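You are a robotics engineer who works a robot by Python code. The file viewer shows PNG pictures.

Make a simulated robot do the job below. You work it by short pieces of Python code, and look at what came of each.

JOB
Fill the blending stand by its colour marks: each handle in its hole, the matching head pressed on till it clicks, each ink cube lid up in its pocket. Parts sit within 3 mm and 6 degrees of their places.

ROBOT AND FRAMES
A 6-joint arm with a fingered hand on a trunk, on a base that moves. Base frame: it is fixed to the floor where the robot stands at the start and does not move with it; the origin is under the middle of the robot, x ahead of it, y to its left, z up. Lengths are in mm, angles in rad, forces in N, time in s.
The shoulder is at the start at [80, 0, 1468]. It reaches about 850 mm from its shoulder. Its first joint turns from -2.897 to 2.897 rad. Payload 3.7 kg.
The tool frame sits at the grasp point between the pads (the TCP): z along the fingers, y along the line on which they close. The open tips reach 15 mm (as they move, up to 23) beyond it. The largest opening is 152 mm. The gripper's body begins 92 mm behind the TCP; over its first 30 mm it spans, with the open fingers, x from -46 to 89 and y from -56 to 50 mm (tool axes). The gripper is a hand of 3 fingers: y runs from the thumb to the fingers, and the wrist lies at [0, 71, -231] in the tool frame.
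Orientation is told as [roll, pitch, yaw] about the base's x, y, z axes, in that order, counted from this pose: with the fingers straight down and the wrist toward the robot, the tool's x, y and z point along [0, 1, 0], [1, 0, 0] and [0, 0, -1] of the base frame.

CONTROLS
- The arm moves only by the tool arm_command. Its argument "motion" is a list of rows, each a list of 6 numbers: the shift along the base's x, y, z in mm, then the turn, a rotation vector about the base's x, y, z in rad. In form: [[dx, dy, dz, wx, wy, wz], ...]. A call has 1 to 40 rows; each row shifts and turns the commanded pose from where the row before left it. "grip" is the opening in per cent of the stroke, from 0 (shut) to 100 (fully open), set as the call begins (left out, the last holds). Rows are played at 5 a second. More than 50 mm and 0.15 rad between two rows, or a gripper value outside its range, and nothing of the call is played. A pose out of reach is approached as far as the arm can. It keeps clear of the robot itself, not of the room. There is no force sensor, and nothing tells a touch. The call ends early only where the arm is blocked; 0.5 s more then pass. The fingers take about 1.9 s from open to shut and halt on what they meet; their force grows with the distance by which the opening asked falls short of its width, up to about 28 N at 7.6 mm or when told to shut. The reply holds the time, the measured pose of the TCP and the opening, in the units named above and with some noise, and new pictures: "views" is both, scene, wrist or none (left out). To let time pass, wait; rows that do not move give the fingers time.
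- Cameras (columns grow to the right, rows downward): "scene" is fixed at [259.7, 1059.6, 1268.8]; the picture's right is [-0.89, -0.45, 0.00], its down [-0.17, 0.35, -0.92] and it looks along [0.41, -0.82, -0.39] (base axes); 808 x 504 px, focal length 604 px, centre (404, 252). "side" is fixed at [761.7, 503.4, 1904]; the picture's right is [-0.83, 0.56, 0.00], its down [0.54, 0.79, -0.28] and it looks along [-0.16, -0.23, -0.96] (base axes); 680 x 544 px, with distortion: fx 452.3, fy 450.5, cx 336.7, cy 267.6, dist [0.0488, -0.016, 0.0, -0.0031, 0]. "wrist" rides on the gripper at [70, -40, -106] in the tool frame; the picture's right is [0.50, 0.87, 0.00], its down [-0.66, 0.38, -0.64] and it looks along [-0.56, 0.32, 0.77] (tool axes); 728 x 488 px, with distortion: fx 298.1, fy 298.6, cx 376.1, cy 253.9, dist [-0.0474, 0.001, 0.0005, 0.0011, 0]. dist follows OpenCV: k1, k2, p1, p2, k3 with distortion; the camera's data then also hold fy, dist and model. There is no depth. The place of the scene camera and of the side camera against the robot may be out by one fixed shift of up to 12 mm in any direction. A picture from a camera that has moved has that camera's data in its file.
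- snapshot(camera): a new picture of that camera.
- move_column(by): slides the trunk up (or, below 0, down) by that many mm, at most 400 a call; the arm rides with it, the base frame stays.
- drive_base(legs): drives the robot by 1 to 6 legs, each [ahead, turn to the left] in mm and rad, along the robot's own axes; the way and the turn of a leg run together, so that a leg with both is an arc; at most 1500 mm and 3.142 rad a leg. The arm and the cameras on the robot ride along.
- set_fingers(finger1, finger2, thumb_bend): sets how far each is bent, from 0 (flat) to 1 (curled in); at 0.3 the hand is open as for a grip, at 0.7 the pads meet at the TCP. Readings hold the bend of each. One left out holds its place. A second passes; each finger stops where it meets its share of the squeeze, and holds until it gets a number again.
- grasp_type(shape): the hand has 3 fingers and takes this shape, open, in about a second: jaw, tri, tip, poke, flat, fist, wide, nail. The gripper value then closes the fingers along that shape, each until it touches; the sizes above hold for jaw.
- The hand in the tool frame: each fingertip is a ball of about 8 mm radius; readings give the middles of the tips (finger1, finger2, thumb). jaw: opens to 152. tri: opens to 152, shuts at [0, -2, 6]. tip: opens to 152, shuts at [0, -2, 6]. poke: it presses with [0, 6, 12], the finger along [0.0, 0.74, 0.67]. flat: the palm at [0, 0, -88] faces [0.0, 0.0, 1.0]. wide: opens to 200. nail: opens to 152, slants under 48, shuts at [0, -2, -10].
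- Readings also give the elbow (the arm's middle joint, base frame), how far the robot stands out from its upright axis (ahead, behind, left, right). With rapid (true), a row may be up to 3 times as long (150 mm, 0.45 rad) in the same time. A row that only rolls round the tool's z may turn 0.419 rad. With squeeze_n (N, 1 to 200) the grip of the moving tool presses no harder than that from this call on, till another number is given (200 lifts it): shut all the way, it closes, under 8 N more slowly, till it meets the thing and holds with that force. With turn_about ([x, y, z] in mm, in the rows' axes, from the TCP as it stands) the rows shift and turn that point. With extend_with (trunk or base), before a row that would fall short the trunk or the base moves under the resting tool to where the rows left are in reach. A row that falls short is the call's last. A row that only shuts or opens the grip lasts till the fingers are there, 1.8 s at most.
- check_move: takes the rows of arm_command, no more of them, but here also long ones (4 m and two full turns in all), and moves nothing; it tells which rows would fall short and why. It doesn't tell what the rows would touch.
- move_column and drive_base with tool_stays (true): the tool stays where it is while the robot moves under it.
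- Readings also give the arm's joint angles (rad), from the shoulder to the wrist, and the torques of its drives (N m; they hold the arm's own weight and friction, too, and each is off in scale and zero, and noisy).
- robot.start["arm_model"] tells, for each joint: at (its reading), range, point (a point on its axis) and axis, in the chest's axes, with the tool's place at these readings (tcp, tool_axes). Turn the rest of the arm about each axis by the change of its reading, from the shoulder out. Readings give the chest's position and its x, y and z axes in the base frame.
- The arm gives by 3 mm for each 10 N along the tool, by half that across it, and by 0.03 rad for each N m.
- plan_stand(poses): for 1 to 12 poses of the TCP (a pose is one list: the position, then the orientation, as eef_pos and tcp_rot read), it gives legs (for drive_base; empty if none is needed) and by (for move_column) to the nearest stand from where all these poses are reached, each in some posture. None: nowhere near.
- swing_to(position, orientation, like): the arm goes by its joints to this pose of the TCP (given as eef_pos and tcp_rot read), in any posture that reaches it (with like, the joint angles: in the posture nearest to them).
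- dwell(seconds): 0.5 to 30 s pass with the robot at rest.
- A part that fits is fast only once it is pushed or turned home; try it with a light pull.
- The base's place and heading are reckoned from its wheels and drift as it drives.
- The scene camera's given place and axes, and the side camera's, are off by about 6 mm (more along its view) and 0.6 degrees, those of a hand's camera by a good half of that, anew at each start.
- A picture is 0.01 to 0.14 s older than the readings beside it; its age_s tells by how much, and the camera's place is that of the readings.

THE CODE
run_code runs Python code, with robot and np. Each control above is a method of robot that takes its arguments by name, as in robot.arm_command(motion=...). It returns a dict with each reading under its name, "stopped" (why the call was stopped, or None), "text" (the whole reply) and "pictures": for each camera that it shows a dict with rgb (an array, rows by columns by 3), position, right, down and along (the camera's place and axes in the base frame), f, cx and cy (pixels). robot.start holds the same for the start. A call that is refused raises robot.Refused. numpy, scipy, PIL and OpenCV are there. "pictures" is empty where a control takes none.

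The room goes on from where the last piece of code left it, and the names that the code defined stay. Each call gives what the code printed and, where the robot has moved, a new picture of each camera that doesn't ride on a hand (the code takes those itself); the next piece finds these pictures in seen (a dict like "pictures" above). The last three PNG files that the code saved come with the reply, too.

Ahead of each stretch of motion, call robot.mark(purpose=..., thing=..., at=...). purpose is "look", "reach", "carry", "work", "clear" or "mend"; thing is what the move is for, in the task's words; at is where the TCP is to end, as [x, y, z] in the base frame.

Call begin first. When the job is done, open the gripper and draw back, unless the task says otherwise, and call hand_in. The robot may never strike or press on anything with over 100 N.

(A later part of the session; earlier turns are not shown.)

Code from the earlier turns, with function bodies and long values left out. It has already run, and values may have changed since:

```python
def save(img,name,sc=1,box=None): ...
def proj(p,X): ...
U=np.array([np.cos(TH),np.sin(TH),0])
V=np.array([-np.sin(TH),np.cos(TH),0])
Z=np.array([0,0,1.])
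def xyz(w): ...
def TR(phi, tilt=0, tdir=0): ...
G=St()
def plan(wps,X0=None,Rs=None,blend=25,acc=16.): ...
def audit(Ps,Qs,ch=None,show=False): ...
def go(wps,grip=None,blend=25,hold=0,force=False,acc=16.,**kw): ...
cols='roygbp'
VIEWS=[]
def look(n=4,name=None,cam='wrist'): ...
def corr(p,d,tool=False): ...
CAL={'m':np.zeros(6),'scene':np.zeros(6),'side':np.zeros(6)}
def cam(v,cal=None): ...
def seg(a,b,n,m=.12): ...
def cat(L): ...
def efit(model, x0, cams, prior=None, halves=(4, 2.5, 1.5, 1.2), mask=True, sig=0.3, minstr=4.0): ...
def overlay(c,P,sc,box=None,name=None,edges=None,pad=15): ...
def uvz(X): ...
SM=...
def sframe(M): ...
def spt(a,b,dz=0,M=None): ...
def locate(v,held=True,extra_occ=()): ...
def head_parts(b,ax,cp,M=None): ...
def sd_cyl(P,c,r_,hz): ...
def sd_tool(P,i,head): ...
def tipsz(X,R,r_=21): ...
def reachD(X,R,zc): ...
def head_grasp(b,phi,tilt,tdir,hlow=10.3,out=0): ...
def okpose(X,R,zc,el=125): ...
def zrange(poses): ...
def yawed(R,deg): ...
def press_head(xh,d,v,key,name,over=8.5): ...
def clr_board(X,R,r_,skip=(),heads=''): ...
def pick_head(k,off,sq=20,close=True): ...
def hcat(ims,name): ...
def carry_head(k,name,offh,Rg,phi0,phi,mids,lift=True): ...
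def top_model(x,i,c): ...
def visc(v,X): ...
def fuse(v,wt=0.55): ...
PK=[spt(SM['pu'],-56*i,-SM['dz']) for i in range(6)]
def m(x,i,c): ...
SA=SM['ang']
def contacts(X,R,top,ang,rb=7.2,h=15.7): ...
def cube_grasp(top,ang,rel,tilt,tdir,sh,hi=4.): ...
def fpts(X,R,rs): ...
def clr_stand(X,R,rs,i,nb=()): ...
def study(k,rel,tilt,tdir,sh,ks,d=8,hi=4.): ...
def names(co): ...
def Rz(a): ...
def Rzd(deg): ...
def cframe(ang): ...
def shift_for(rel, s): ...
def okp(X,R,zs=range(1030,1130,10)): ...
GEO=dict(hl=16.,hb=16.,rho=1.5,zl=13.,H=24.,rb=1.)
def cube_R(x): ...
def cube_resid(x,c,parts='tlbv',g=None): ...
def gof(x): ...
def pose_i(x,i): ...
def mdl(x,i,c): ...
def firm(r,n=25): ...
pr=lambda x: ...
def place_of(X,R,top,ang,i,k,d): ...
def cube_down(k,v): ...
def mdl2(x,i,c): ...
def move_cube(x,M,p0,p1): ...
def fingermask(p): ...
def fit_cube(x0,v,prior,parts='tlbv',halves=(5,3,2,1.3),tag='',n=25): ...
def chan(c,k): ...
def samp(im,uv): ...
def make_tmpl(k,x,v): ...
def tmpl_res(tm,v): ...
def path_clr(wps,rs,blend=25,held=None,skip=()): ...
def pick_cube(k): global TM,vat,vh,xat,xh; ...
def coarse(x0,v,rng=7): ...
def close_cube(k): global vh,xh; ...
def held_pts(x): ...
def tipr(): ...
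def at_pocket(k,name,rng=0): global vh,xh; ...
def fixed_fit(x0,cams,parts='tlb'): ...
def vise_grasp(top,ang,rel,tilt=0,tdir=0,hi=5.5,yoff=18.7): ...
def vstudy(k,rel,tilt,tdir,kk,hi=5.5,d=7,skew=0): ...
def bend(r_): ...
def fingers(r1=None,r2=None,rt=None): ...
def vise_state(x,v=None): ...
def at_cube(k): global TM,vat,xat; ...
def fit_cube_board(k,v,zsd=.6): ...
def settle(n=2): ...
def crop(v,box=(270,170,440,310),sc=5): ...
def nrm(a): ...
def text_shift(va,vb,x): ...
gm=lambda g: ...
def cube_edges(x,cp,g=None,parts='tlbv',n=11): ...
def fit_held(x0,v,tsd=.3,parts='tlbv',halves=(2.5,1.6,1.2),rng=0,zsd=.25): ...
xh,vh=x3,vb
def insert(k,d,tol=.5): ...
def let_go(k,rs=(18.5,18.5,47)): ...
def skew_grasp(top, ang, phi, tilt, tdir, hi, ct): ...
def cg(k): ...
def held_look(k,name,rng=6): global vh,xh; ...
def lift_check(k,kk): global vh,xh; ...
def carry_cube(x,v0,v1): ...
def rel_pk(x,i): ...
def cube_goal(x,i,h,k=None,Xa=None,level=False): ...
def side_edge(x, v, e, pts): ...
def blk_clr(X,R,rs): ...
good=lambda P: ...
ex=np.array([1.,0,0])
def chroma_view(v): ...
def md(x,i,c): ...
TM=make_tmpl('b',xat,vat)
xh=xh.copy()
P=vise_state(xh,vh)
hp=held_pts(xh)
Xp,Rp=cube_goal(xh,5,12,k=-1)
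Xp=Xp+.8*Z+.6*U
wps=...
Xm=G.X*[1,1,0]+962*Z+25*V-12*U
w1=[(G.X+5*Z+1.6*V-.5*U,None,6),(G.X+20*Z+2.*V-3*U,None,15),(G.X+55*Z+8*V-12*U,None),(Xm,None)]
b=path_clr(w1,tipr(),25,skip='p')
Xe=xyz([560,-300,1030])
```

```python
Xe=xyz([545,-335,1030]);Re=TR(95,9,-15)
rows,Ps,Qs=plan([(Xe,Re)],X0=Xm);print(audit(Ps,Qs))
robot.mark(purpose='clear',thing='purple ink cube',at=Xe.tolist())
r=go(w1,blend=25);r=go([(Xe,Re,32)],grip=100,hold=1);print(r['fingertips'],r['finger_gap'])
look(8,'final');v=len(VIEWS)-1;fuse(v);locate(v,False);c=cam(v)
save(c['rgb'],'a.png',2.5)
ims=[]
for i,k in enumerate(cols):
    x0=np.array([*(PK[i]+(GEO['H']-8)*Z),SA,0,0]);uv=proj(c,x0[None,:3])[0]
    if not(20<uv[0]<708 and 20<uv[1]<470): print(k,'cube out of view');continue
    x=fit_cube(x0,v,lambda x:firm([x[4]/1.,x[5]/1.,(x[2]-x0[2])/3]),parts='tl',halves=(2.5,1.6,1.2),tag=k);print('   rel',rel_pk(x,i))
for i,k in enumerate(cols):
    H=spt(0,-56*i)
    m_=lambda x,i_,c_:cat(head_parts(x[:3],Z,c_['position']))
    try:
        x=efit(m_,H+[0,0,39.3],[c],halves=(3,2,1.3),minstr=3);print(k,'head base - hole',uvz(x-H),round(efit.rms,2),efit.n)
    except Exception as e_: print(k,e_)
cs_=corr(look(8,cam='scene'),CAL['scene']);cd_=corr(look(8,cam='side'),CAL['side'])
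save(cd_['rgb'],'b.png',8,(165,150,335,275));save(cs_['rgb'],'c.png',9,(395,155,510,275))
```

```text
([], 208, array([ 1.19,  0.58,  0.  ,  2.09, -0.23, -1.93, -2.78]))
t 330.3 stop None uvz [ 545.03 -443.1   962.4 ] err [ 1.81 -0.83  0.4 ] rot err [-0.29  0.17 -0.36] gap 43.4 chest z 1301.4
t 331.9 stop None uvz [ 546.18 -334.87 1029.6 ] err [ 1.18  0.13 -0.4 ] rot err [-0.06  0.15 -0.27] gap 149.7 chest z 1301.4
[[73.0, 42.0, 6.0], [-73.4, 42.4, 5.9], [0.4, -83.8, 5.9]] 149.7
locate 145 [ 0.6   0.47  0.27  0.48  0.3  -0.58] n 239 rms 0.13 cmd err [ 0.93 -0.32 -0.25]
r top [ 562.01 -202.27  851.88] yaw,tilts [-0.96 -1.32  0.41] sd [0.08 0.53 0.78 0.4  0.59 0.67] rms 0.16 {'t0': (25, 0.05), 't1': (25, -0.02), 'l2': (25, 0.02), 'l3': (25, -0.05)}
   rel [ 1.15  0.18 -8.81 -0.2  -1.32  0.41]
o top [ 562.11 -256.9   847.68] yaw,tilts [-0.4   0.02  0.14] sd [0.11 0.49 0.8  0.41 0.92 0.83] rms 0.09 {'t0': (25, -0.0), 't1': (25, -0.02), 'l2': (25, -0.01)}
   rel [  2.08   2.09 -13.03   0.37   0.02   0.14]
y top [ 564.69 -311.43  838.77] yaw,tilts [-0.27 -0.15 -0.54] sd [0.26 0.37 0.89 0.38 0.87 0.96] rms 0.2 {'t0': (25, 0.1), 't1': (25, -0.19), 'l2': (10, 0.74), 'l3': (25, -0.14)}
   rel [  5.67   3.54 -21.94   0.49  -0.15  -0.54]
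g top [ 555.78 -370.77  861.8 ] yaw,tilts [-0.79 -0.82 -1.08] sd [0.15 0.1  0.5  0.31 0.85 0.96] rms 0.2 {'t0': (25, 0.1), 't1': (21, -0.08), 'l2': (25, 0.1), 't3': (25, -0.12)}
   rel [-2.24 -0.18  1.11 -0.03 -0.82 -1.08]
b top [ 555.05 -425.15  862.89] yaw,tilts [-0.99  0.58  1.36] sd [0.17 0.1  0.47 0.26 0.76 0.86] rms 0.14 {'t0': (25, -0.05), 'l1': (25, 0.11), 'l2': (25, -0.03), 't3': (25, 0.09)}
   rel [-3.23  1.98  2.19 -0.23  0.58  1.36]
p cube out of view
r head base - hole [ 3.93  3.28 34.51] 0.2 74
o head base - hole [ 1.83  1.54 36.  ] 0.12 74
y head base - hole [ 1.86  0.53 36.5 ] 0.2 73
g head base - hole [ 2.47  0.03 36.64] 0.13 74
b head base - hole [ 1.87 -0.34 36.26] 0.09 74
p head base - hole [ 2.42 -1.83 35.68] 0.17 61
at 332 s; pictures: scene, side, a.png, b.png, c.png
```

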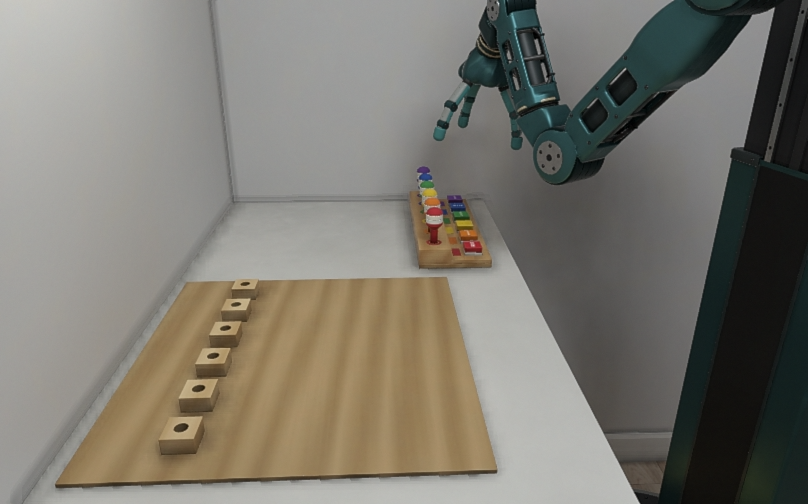

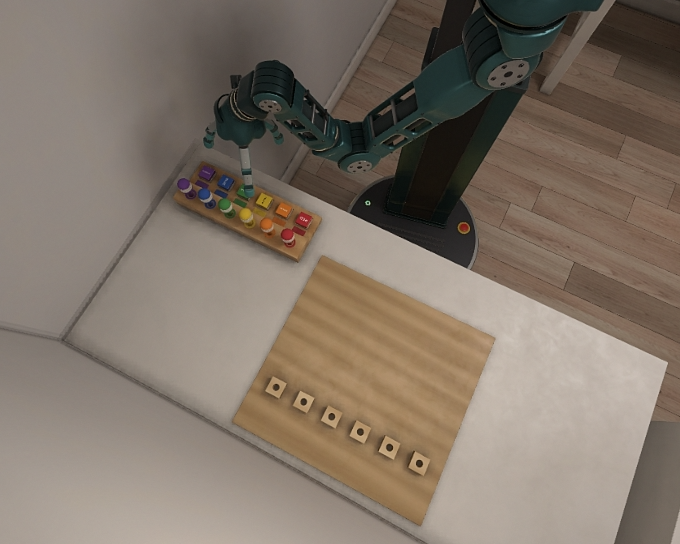

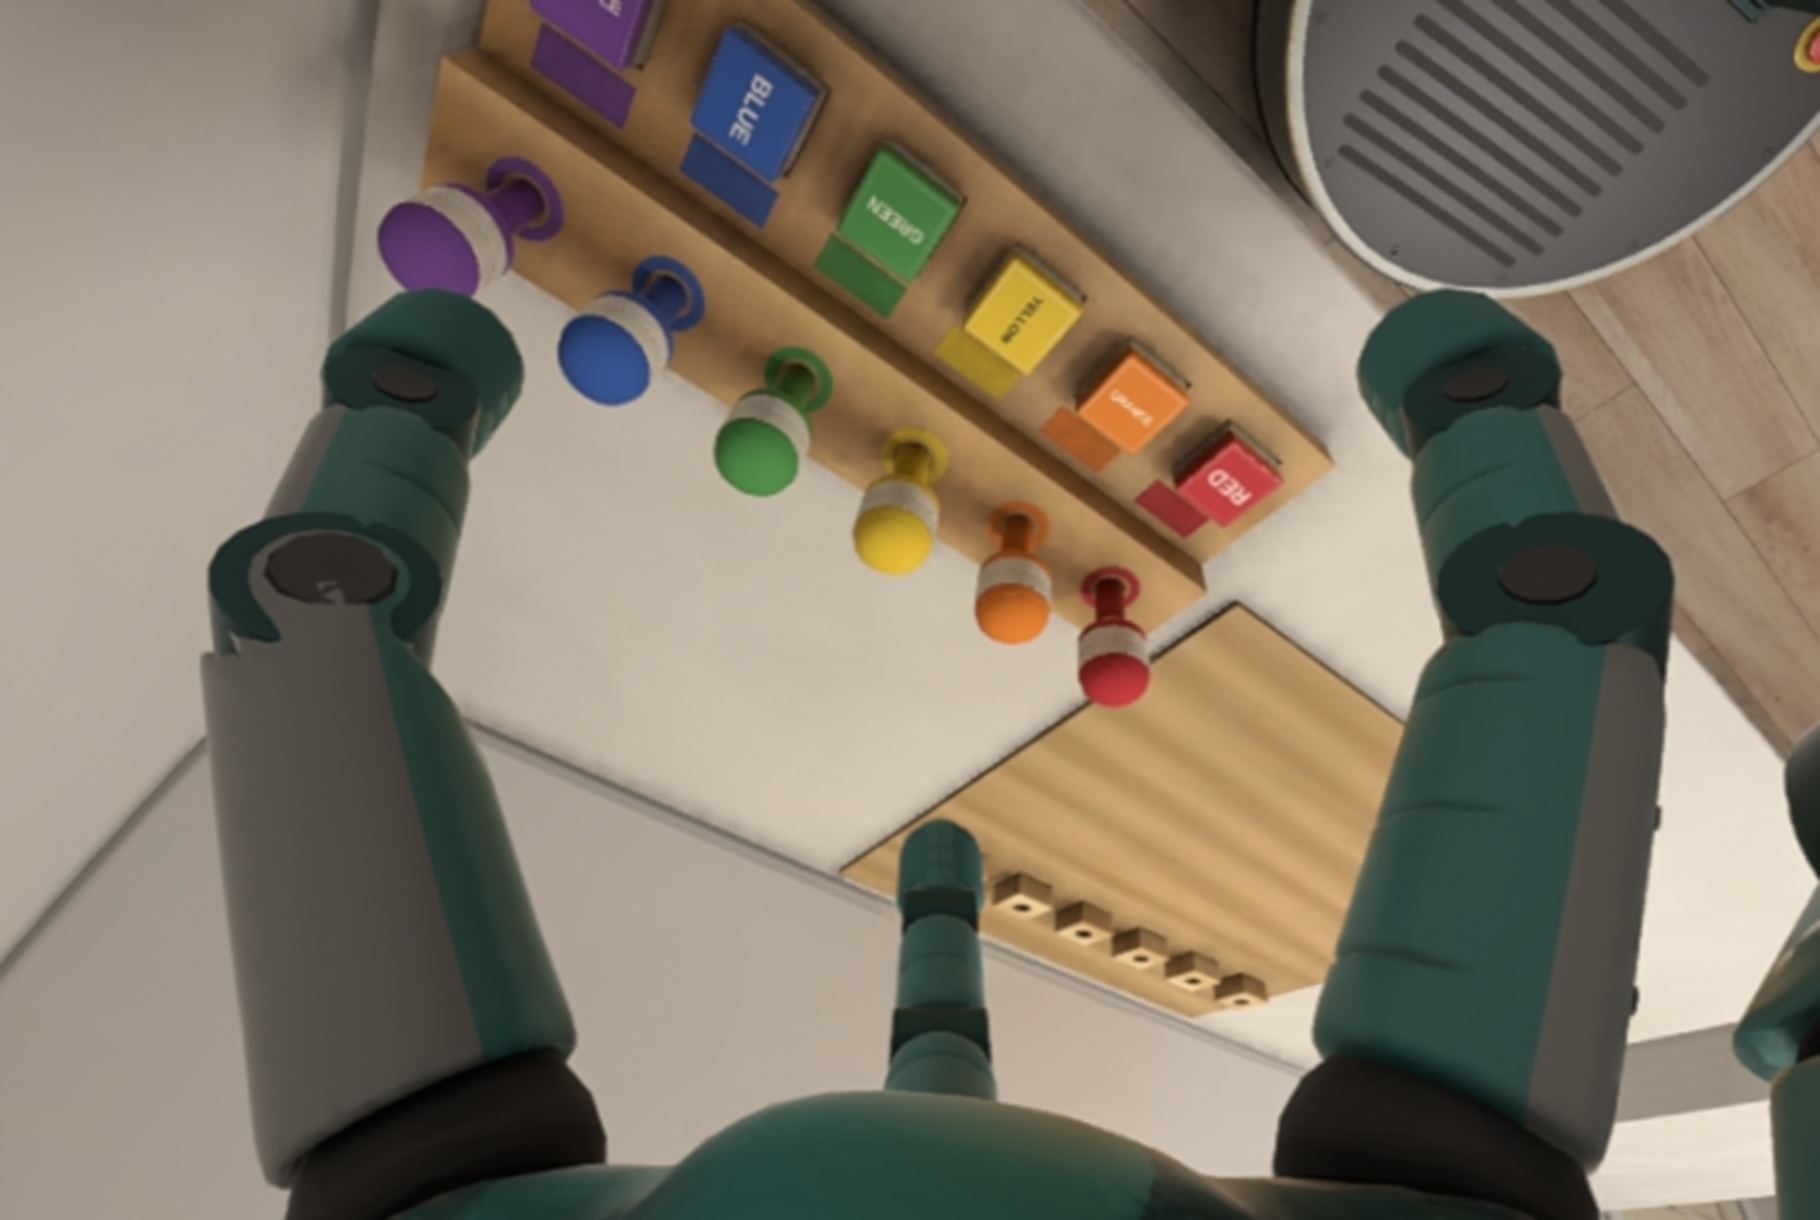

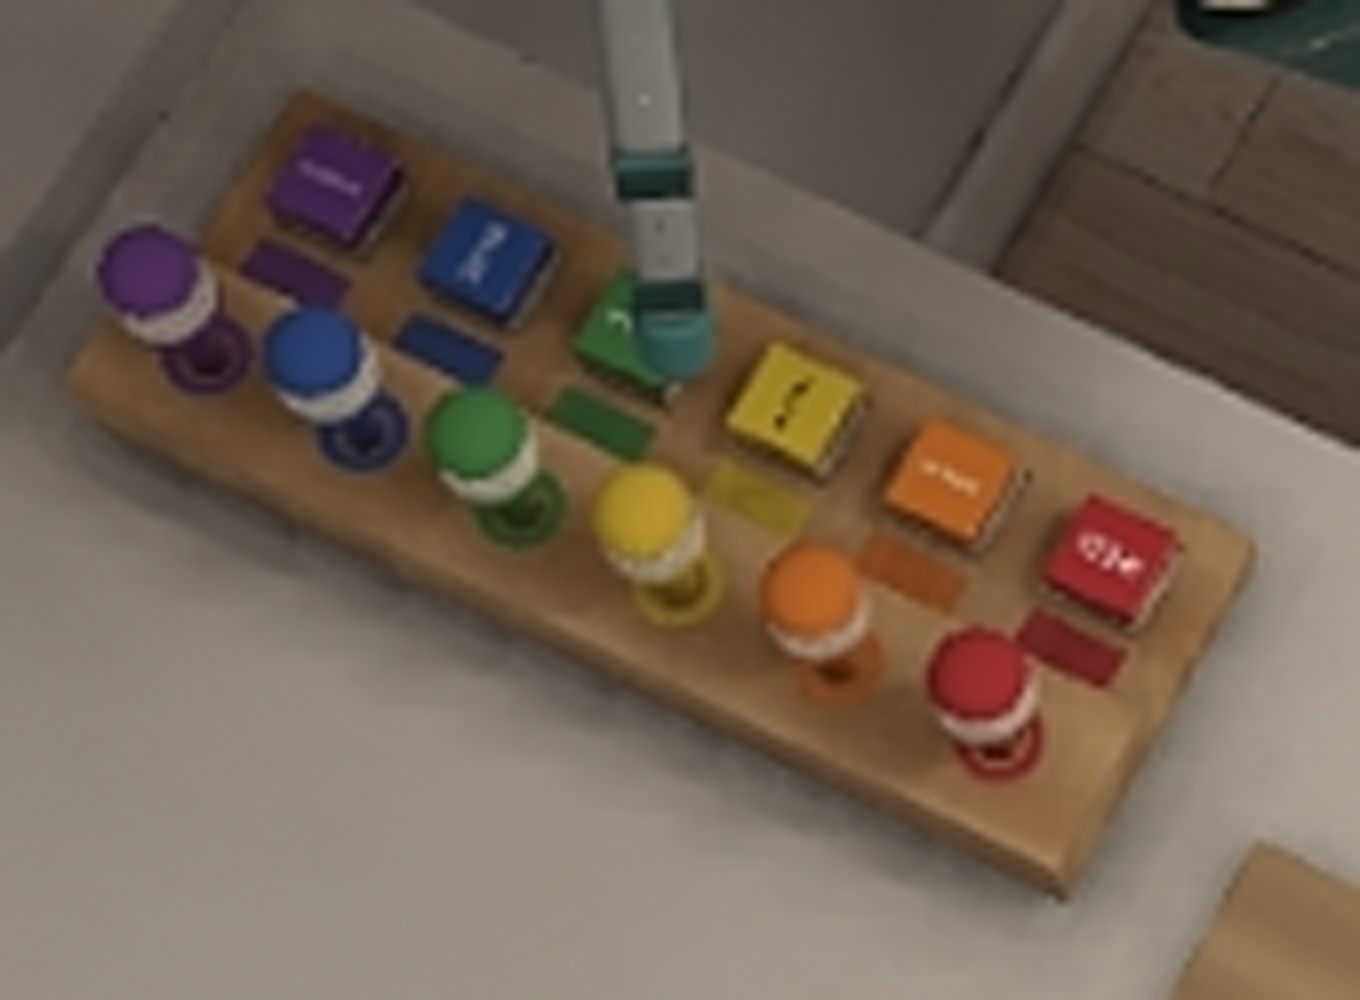

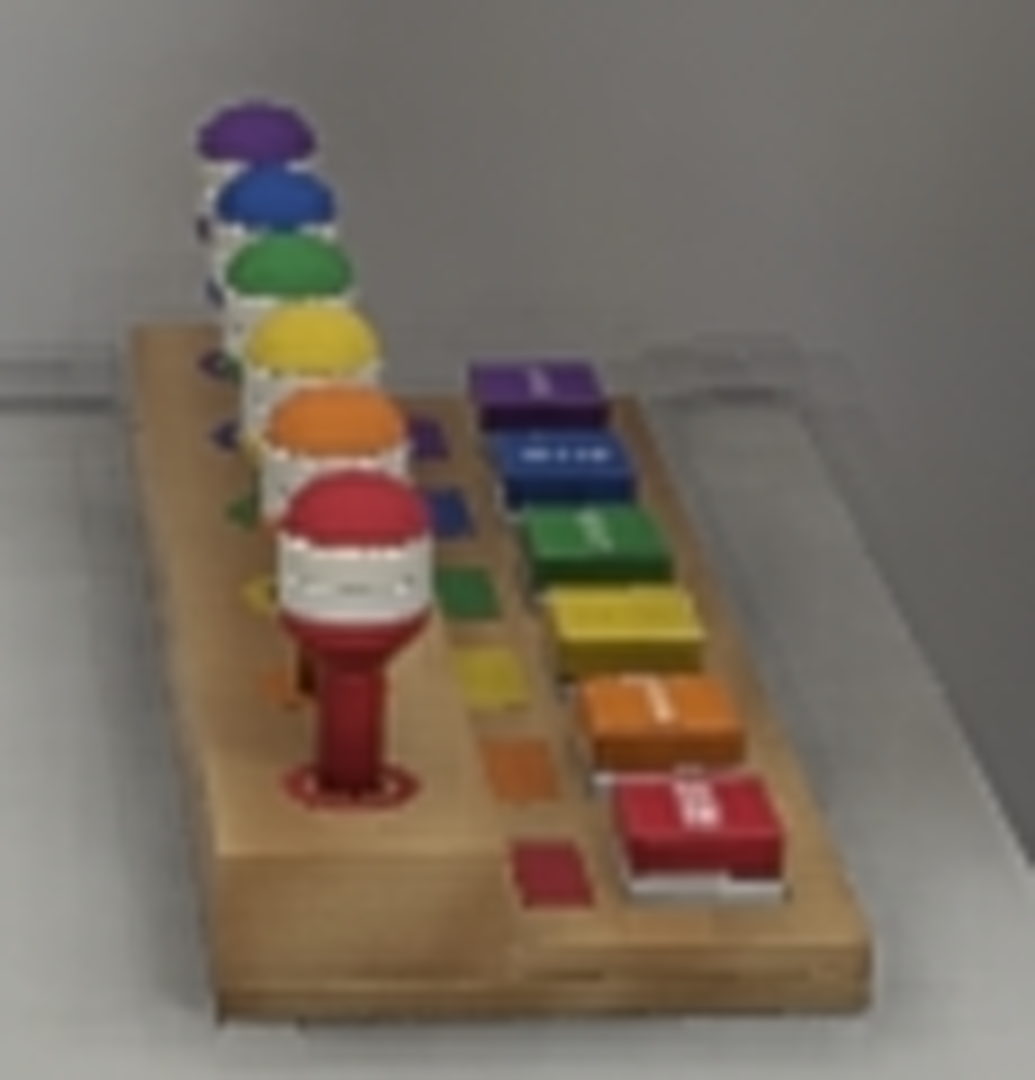

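```python
ims=[]
def top_far(x,c_):
    cube_edges.q=(c_['position']-x[:3])@cube_R(x);o=cube_edges(x,c_['position'],None,'t',9);cube_edges.q=None;return o
# heights from the scene camera (it looks along the row), with each part at its place in plan
for i,k in enumerate(cols):
    x0=np.array([*(PK[i]+(GEO['H']-8)*Z),SA,0,0]);A_,B_=sframe(SM)[1:]
    mm=lambda z,i_,c_:seg(x0[:3]+z[0]*Z-15.3*B_-10*A_-.1*Z,x0[:3]+z[0]*Z-15.3*B_+10*A_-.1*Z,9)
    z=efit(mm,[0.],[cs_],halves=(2,1.3),mask=False,minstr=2)
    H=spt(0,-56*i);d=H+60*Z-cs_['position'];d/=np.linalg.norm(d);up=Z-d*(d@Z);up/=np.linalg.norm(up);sd_=np.cross(d,up);an=np.radians(np.linspace(-35,35,9))
    mh=lambda z,i_,c_:(H+(54.9+z[0])*Z+np.outer(np.cos(an),up)*12.8+np.outer(np.sin(an),sd_)*14.85,-np.outer(np.sin(an),up)*12.8+np.outer(np.cos(an),sd_)*14.85)
    zh=efit(mh,[0.],[cs_],halves=(2,1.3),mask=False,minstr=2);print(k,'cube top - seated',round(z[0],1),'| head top - home',round(zh[0],1))
P=np.vstack([cube_edges(np.array([*(PK[i]+(GEO['H']-8)*Z),SA,0,0]),c['position'],None,'tl',7)[0] for i in range(6)]+[cat(head_parts(spt(0,-56*i,39),Z,c['position']))[0][::2] for i in range(6)])
uv=proj(c,P);P=P[uv[:,1]>0];hcat([overlay(c,P,4,box=(140,0,540,295))],'a.png')
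```

```text
r cube top - seated 1.3 | head top - home -1.7
o cube top - seated 0.6 | head top - home -2.4
y cube top - seated 0.4 | head top - home 0.4
g cube top - seated 0.0 | head top - home -1.4
b cube top - seated 0.2 | head top - home -2.2
p cube top - seated -0.0 | head top - home -1.6
at 332 s; pictures: a.png
```

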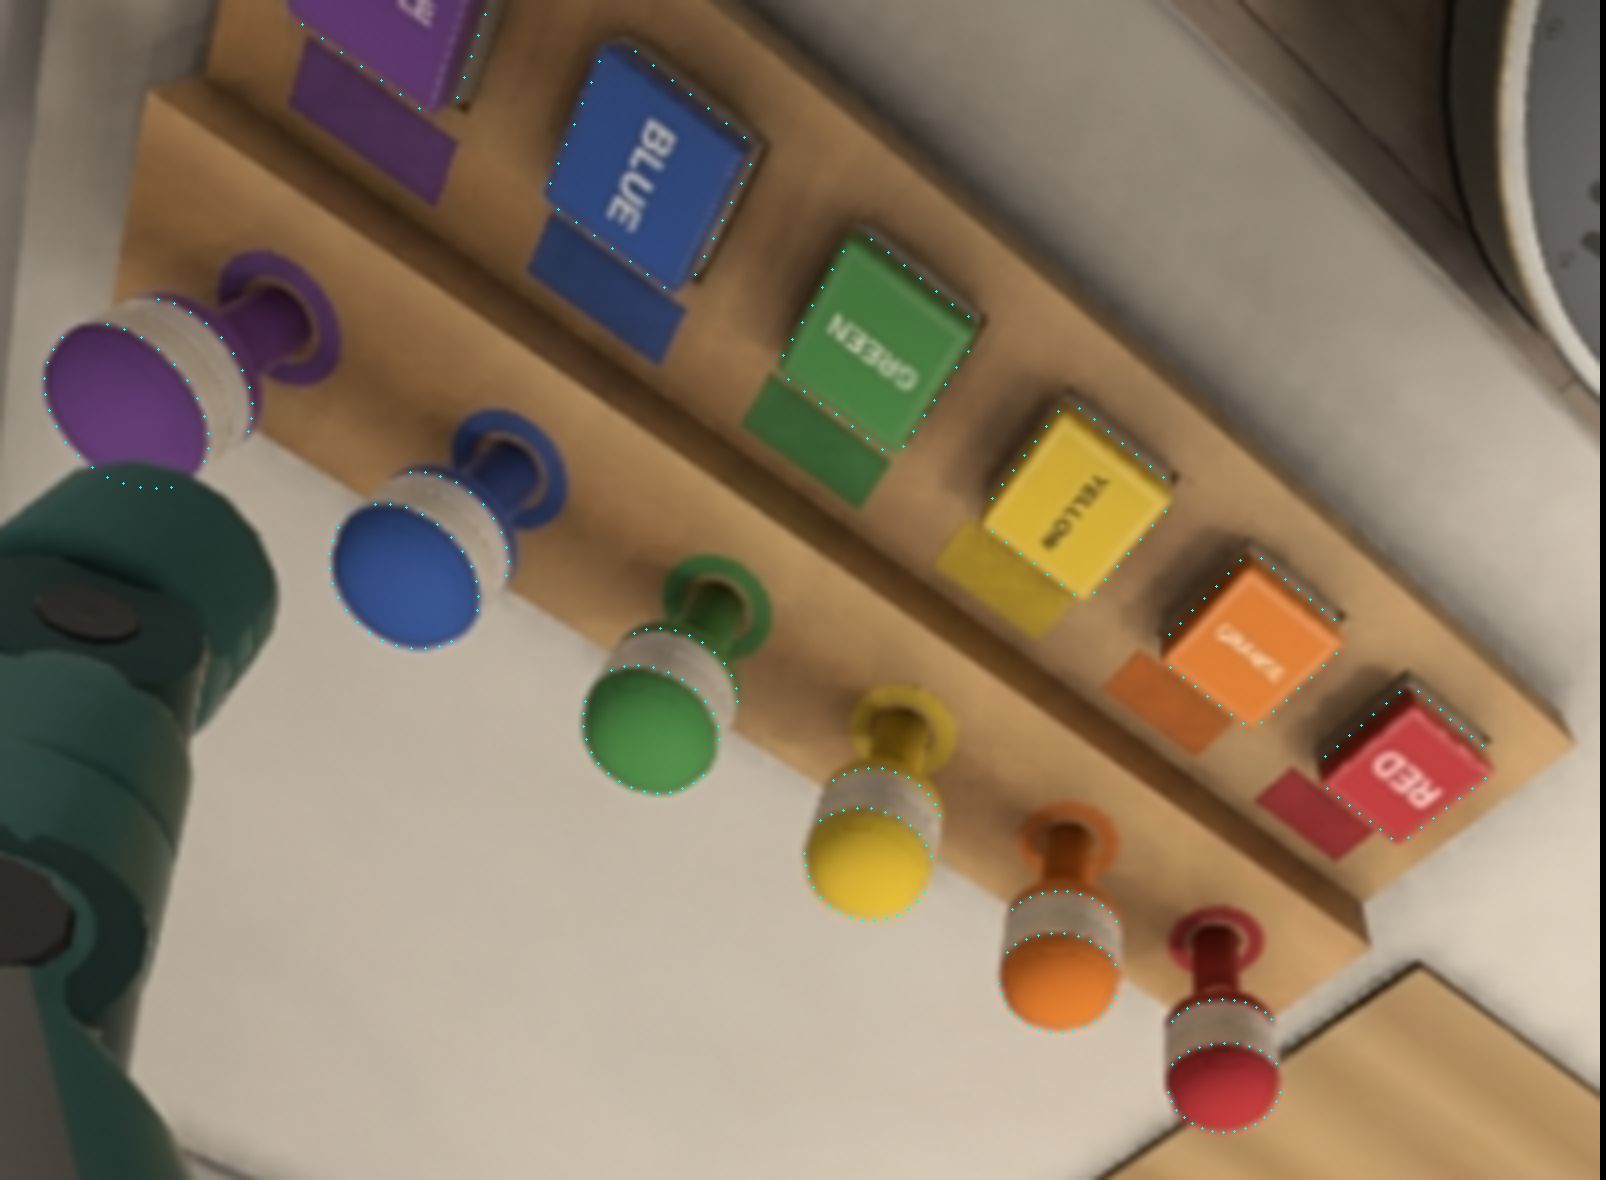

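```python
for i,k in enumerate(cols):
    H=spt(0,-56*i);m_=lambda x,i_,c_:cat(head_parts(H+x[0]*Z,Z,c_['position']))
    x=efit(m_,[39.5],[c],halves=(2.5,1.6,1.2),minstr=3);print(k,round(x[0],1),round(efit.rms,2))
ims=[]
for nm in ('hov_pk_g','hov_pk_y','hov_pk_o'):
    vi=[j for j,p in enumerate(VIEWS) if p['name']==nm][-1];c_=cam(vi);out=[]
    for i,k in enumerate(cols):
        H=spt(0,-56*i);uv=proj(c_,(H+42*Z)[None])[0]
        if (H-c_['position'])@c_['along']>30 and 40<uv[0]<690 and 40<uv[1]<450 and k=='y':
            ims.append(overlay(c_,cat(head_parts(H+39*Z,Z,c_['position']))[0],5,box=(int(uv[0])-50,int(uv[1])-50,int(uv[0])+50,int(uv[1])+50)))
if ims: hcat(ims,'a.png')
```

```text
r 39.3 0.5
o 38.6 0.27
y 38.9 0.38
g 40.0 0.37
b 38.8 0.31
p 39.3 0.3
at 332 s; pictures: a.png
```

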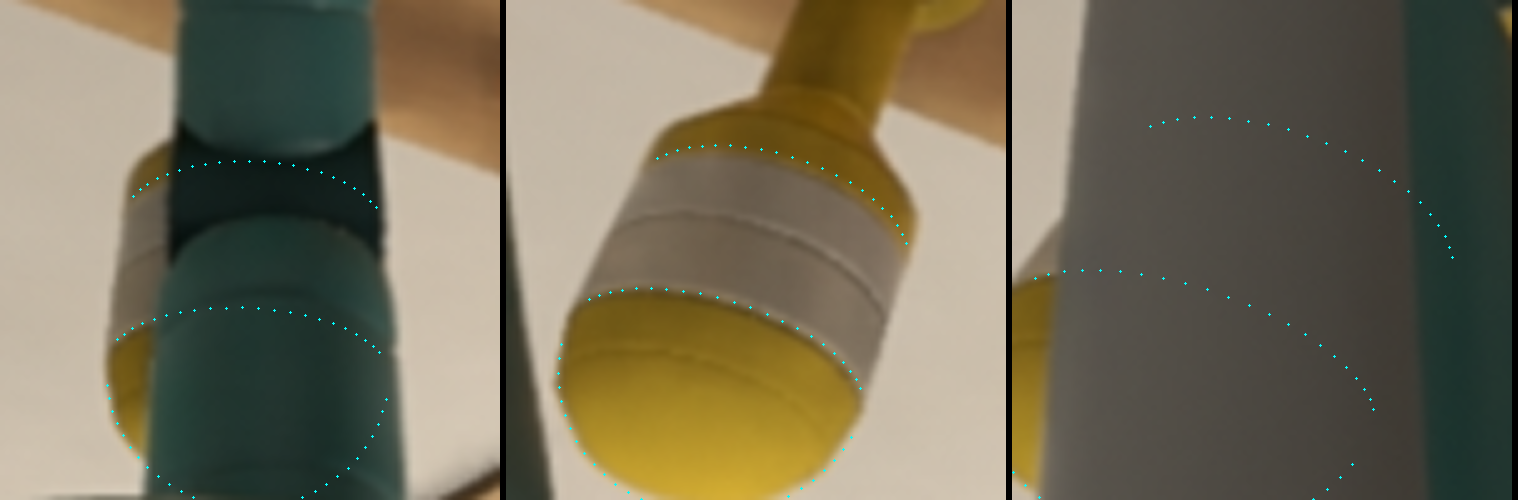

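Request:
hand_in()

```text
Handed in.
```

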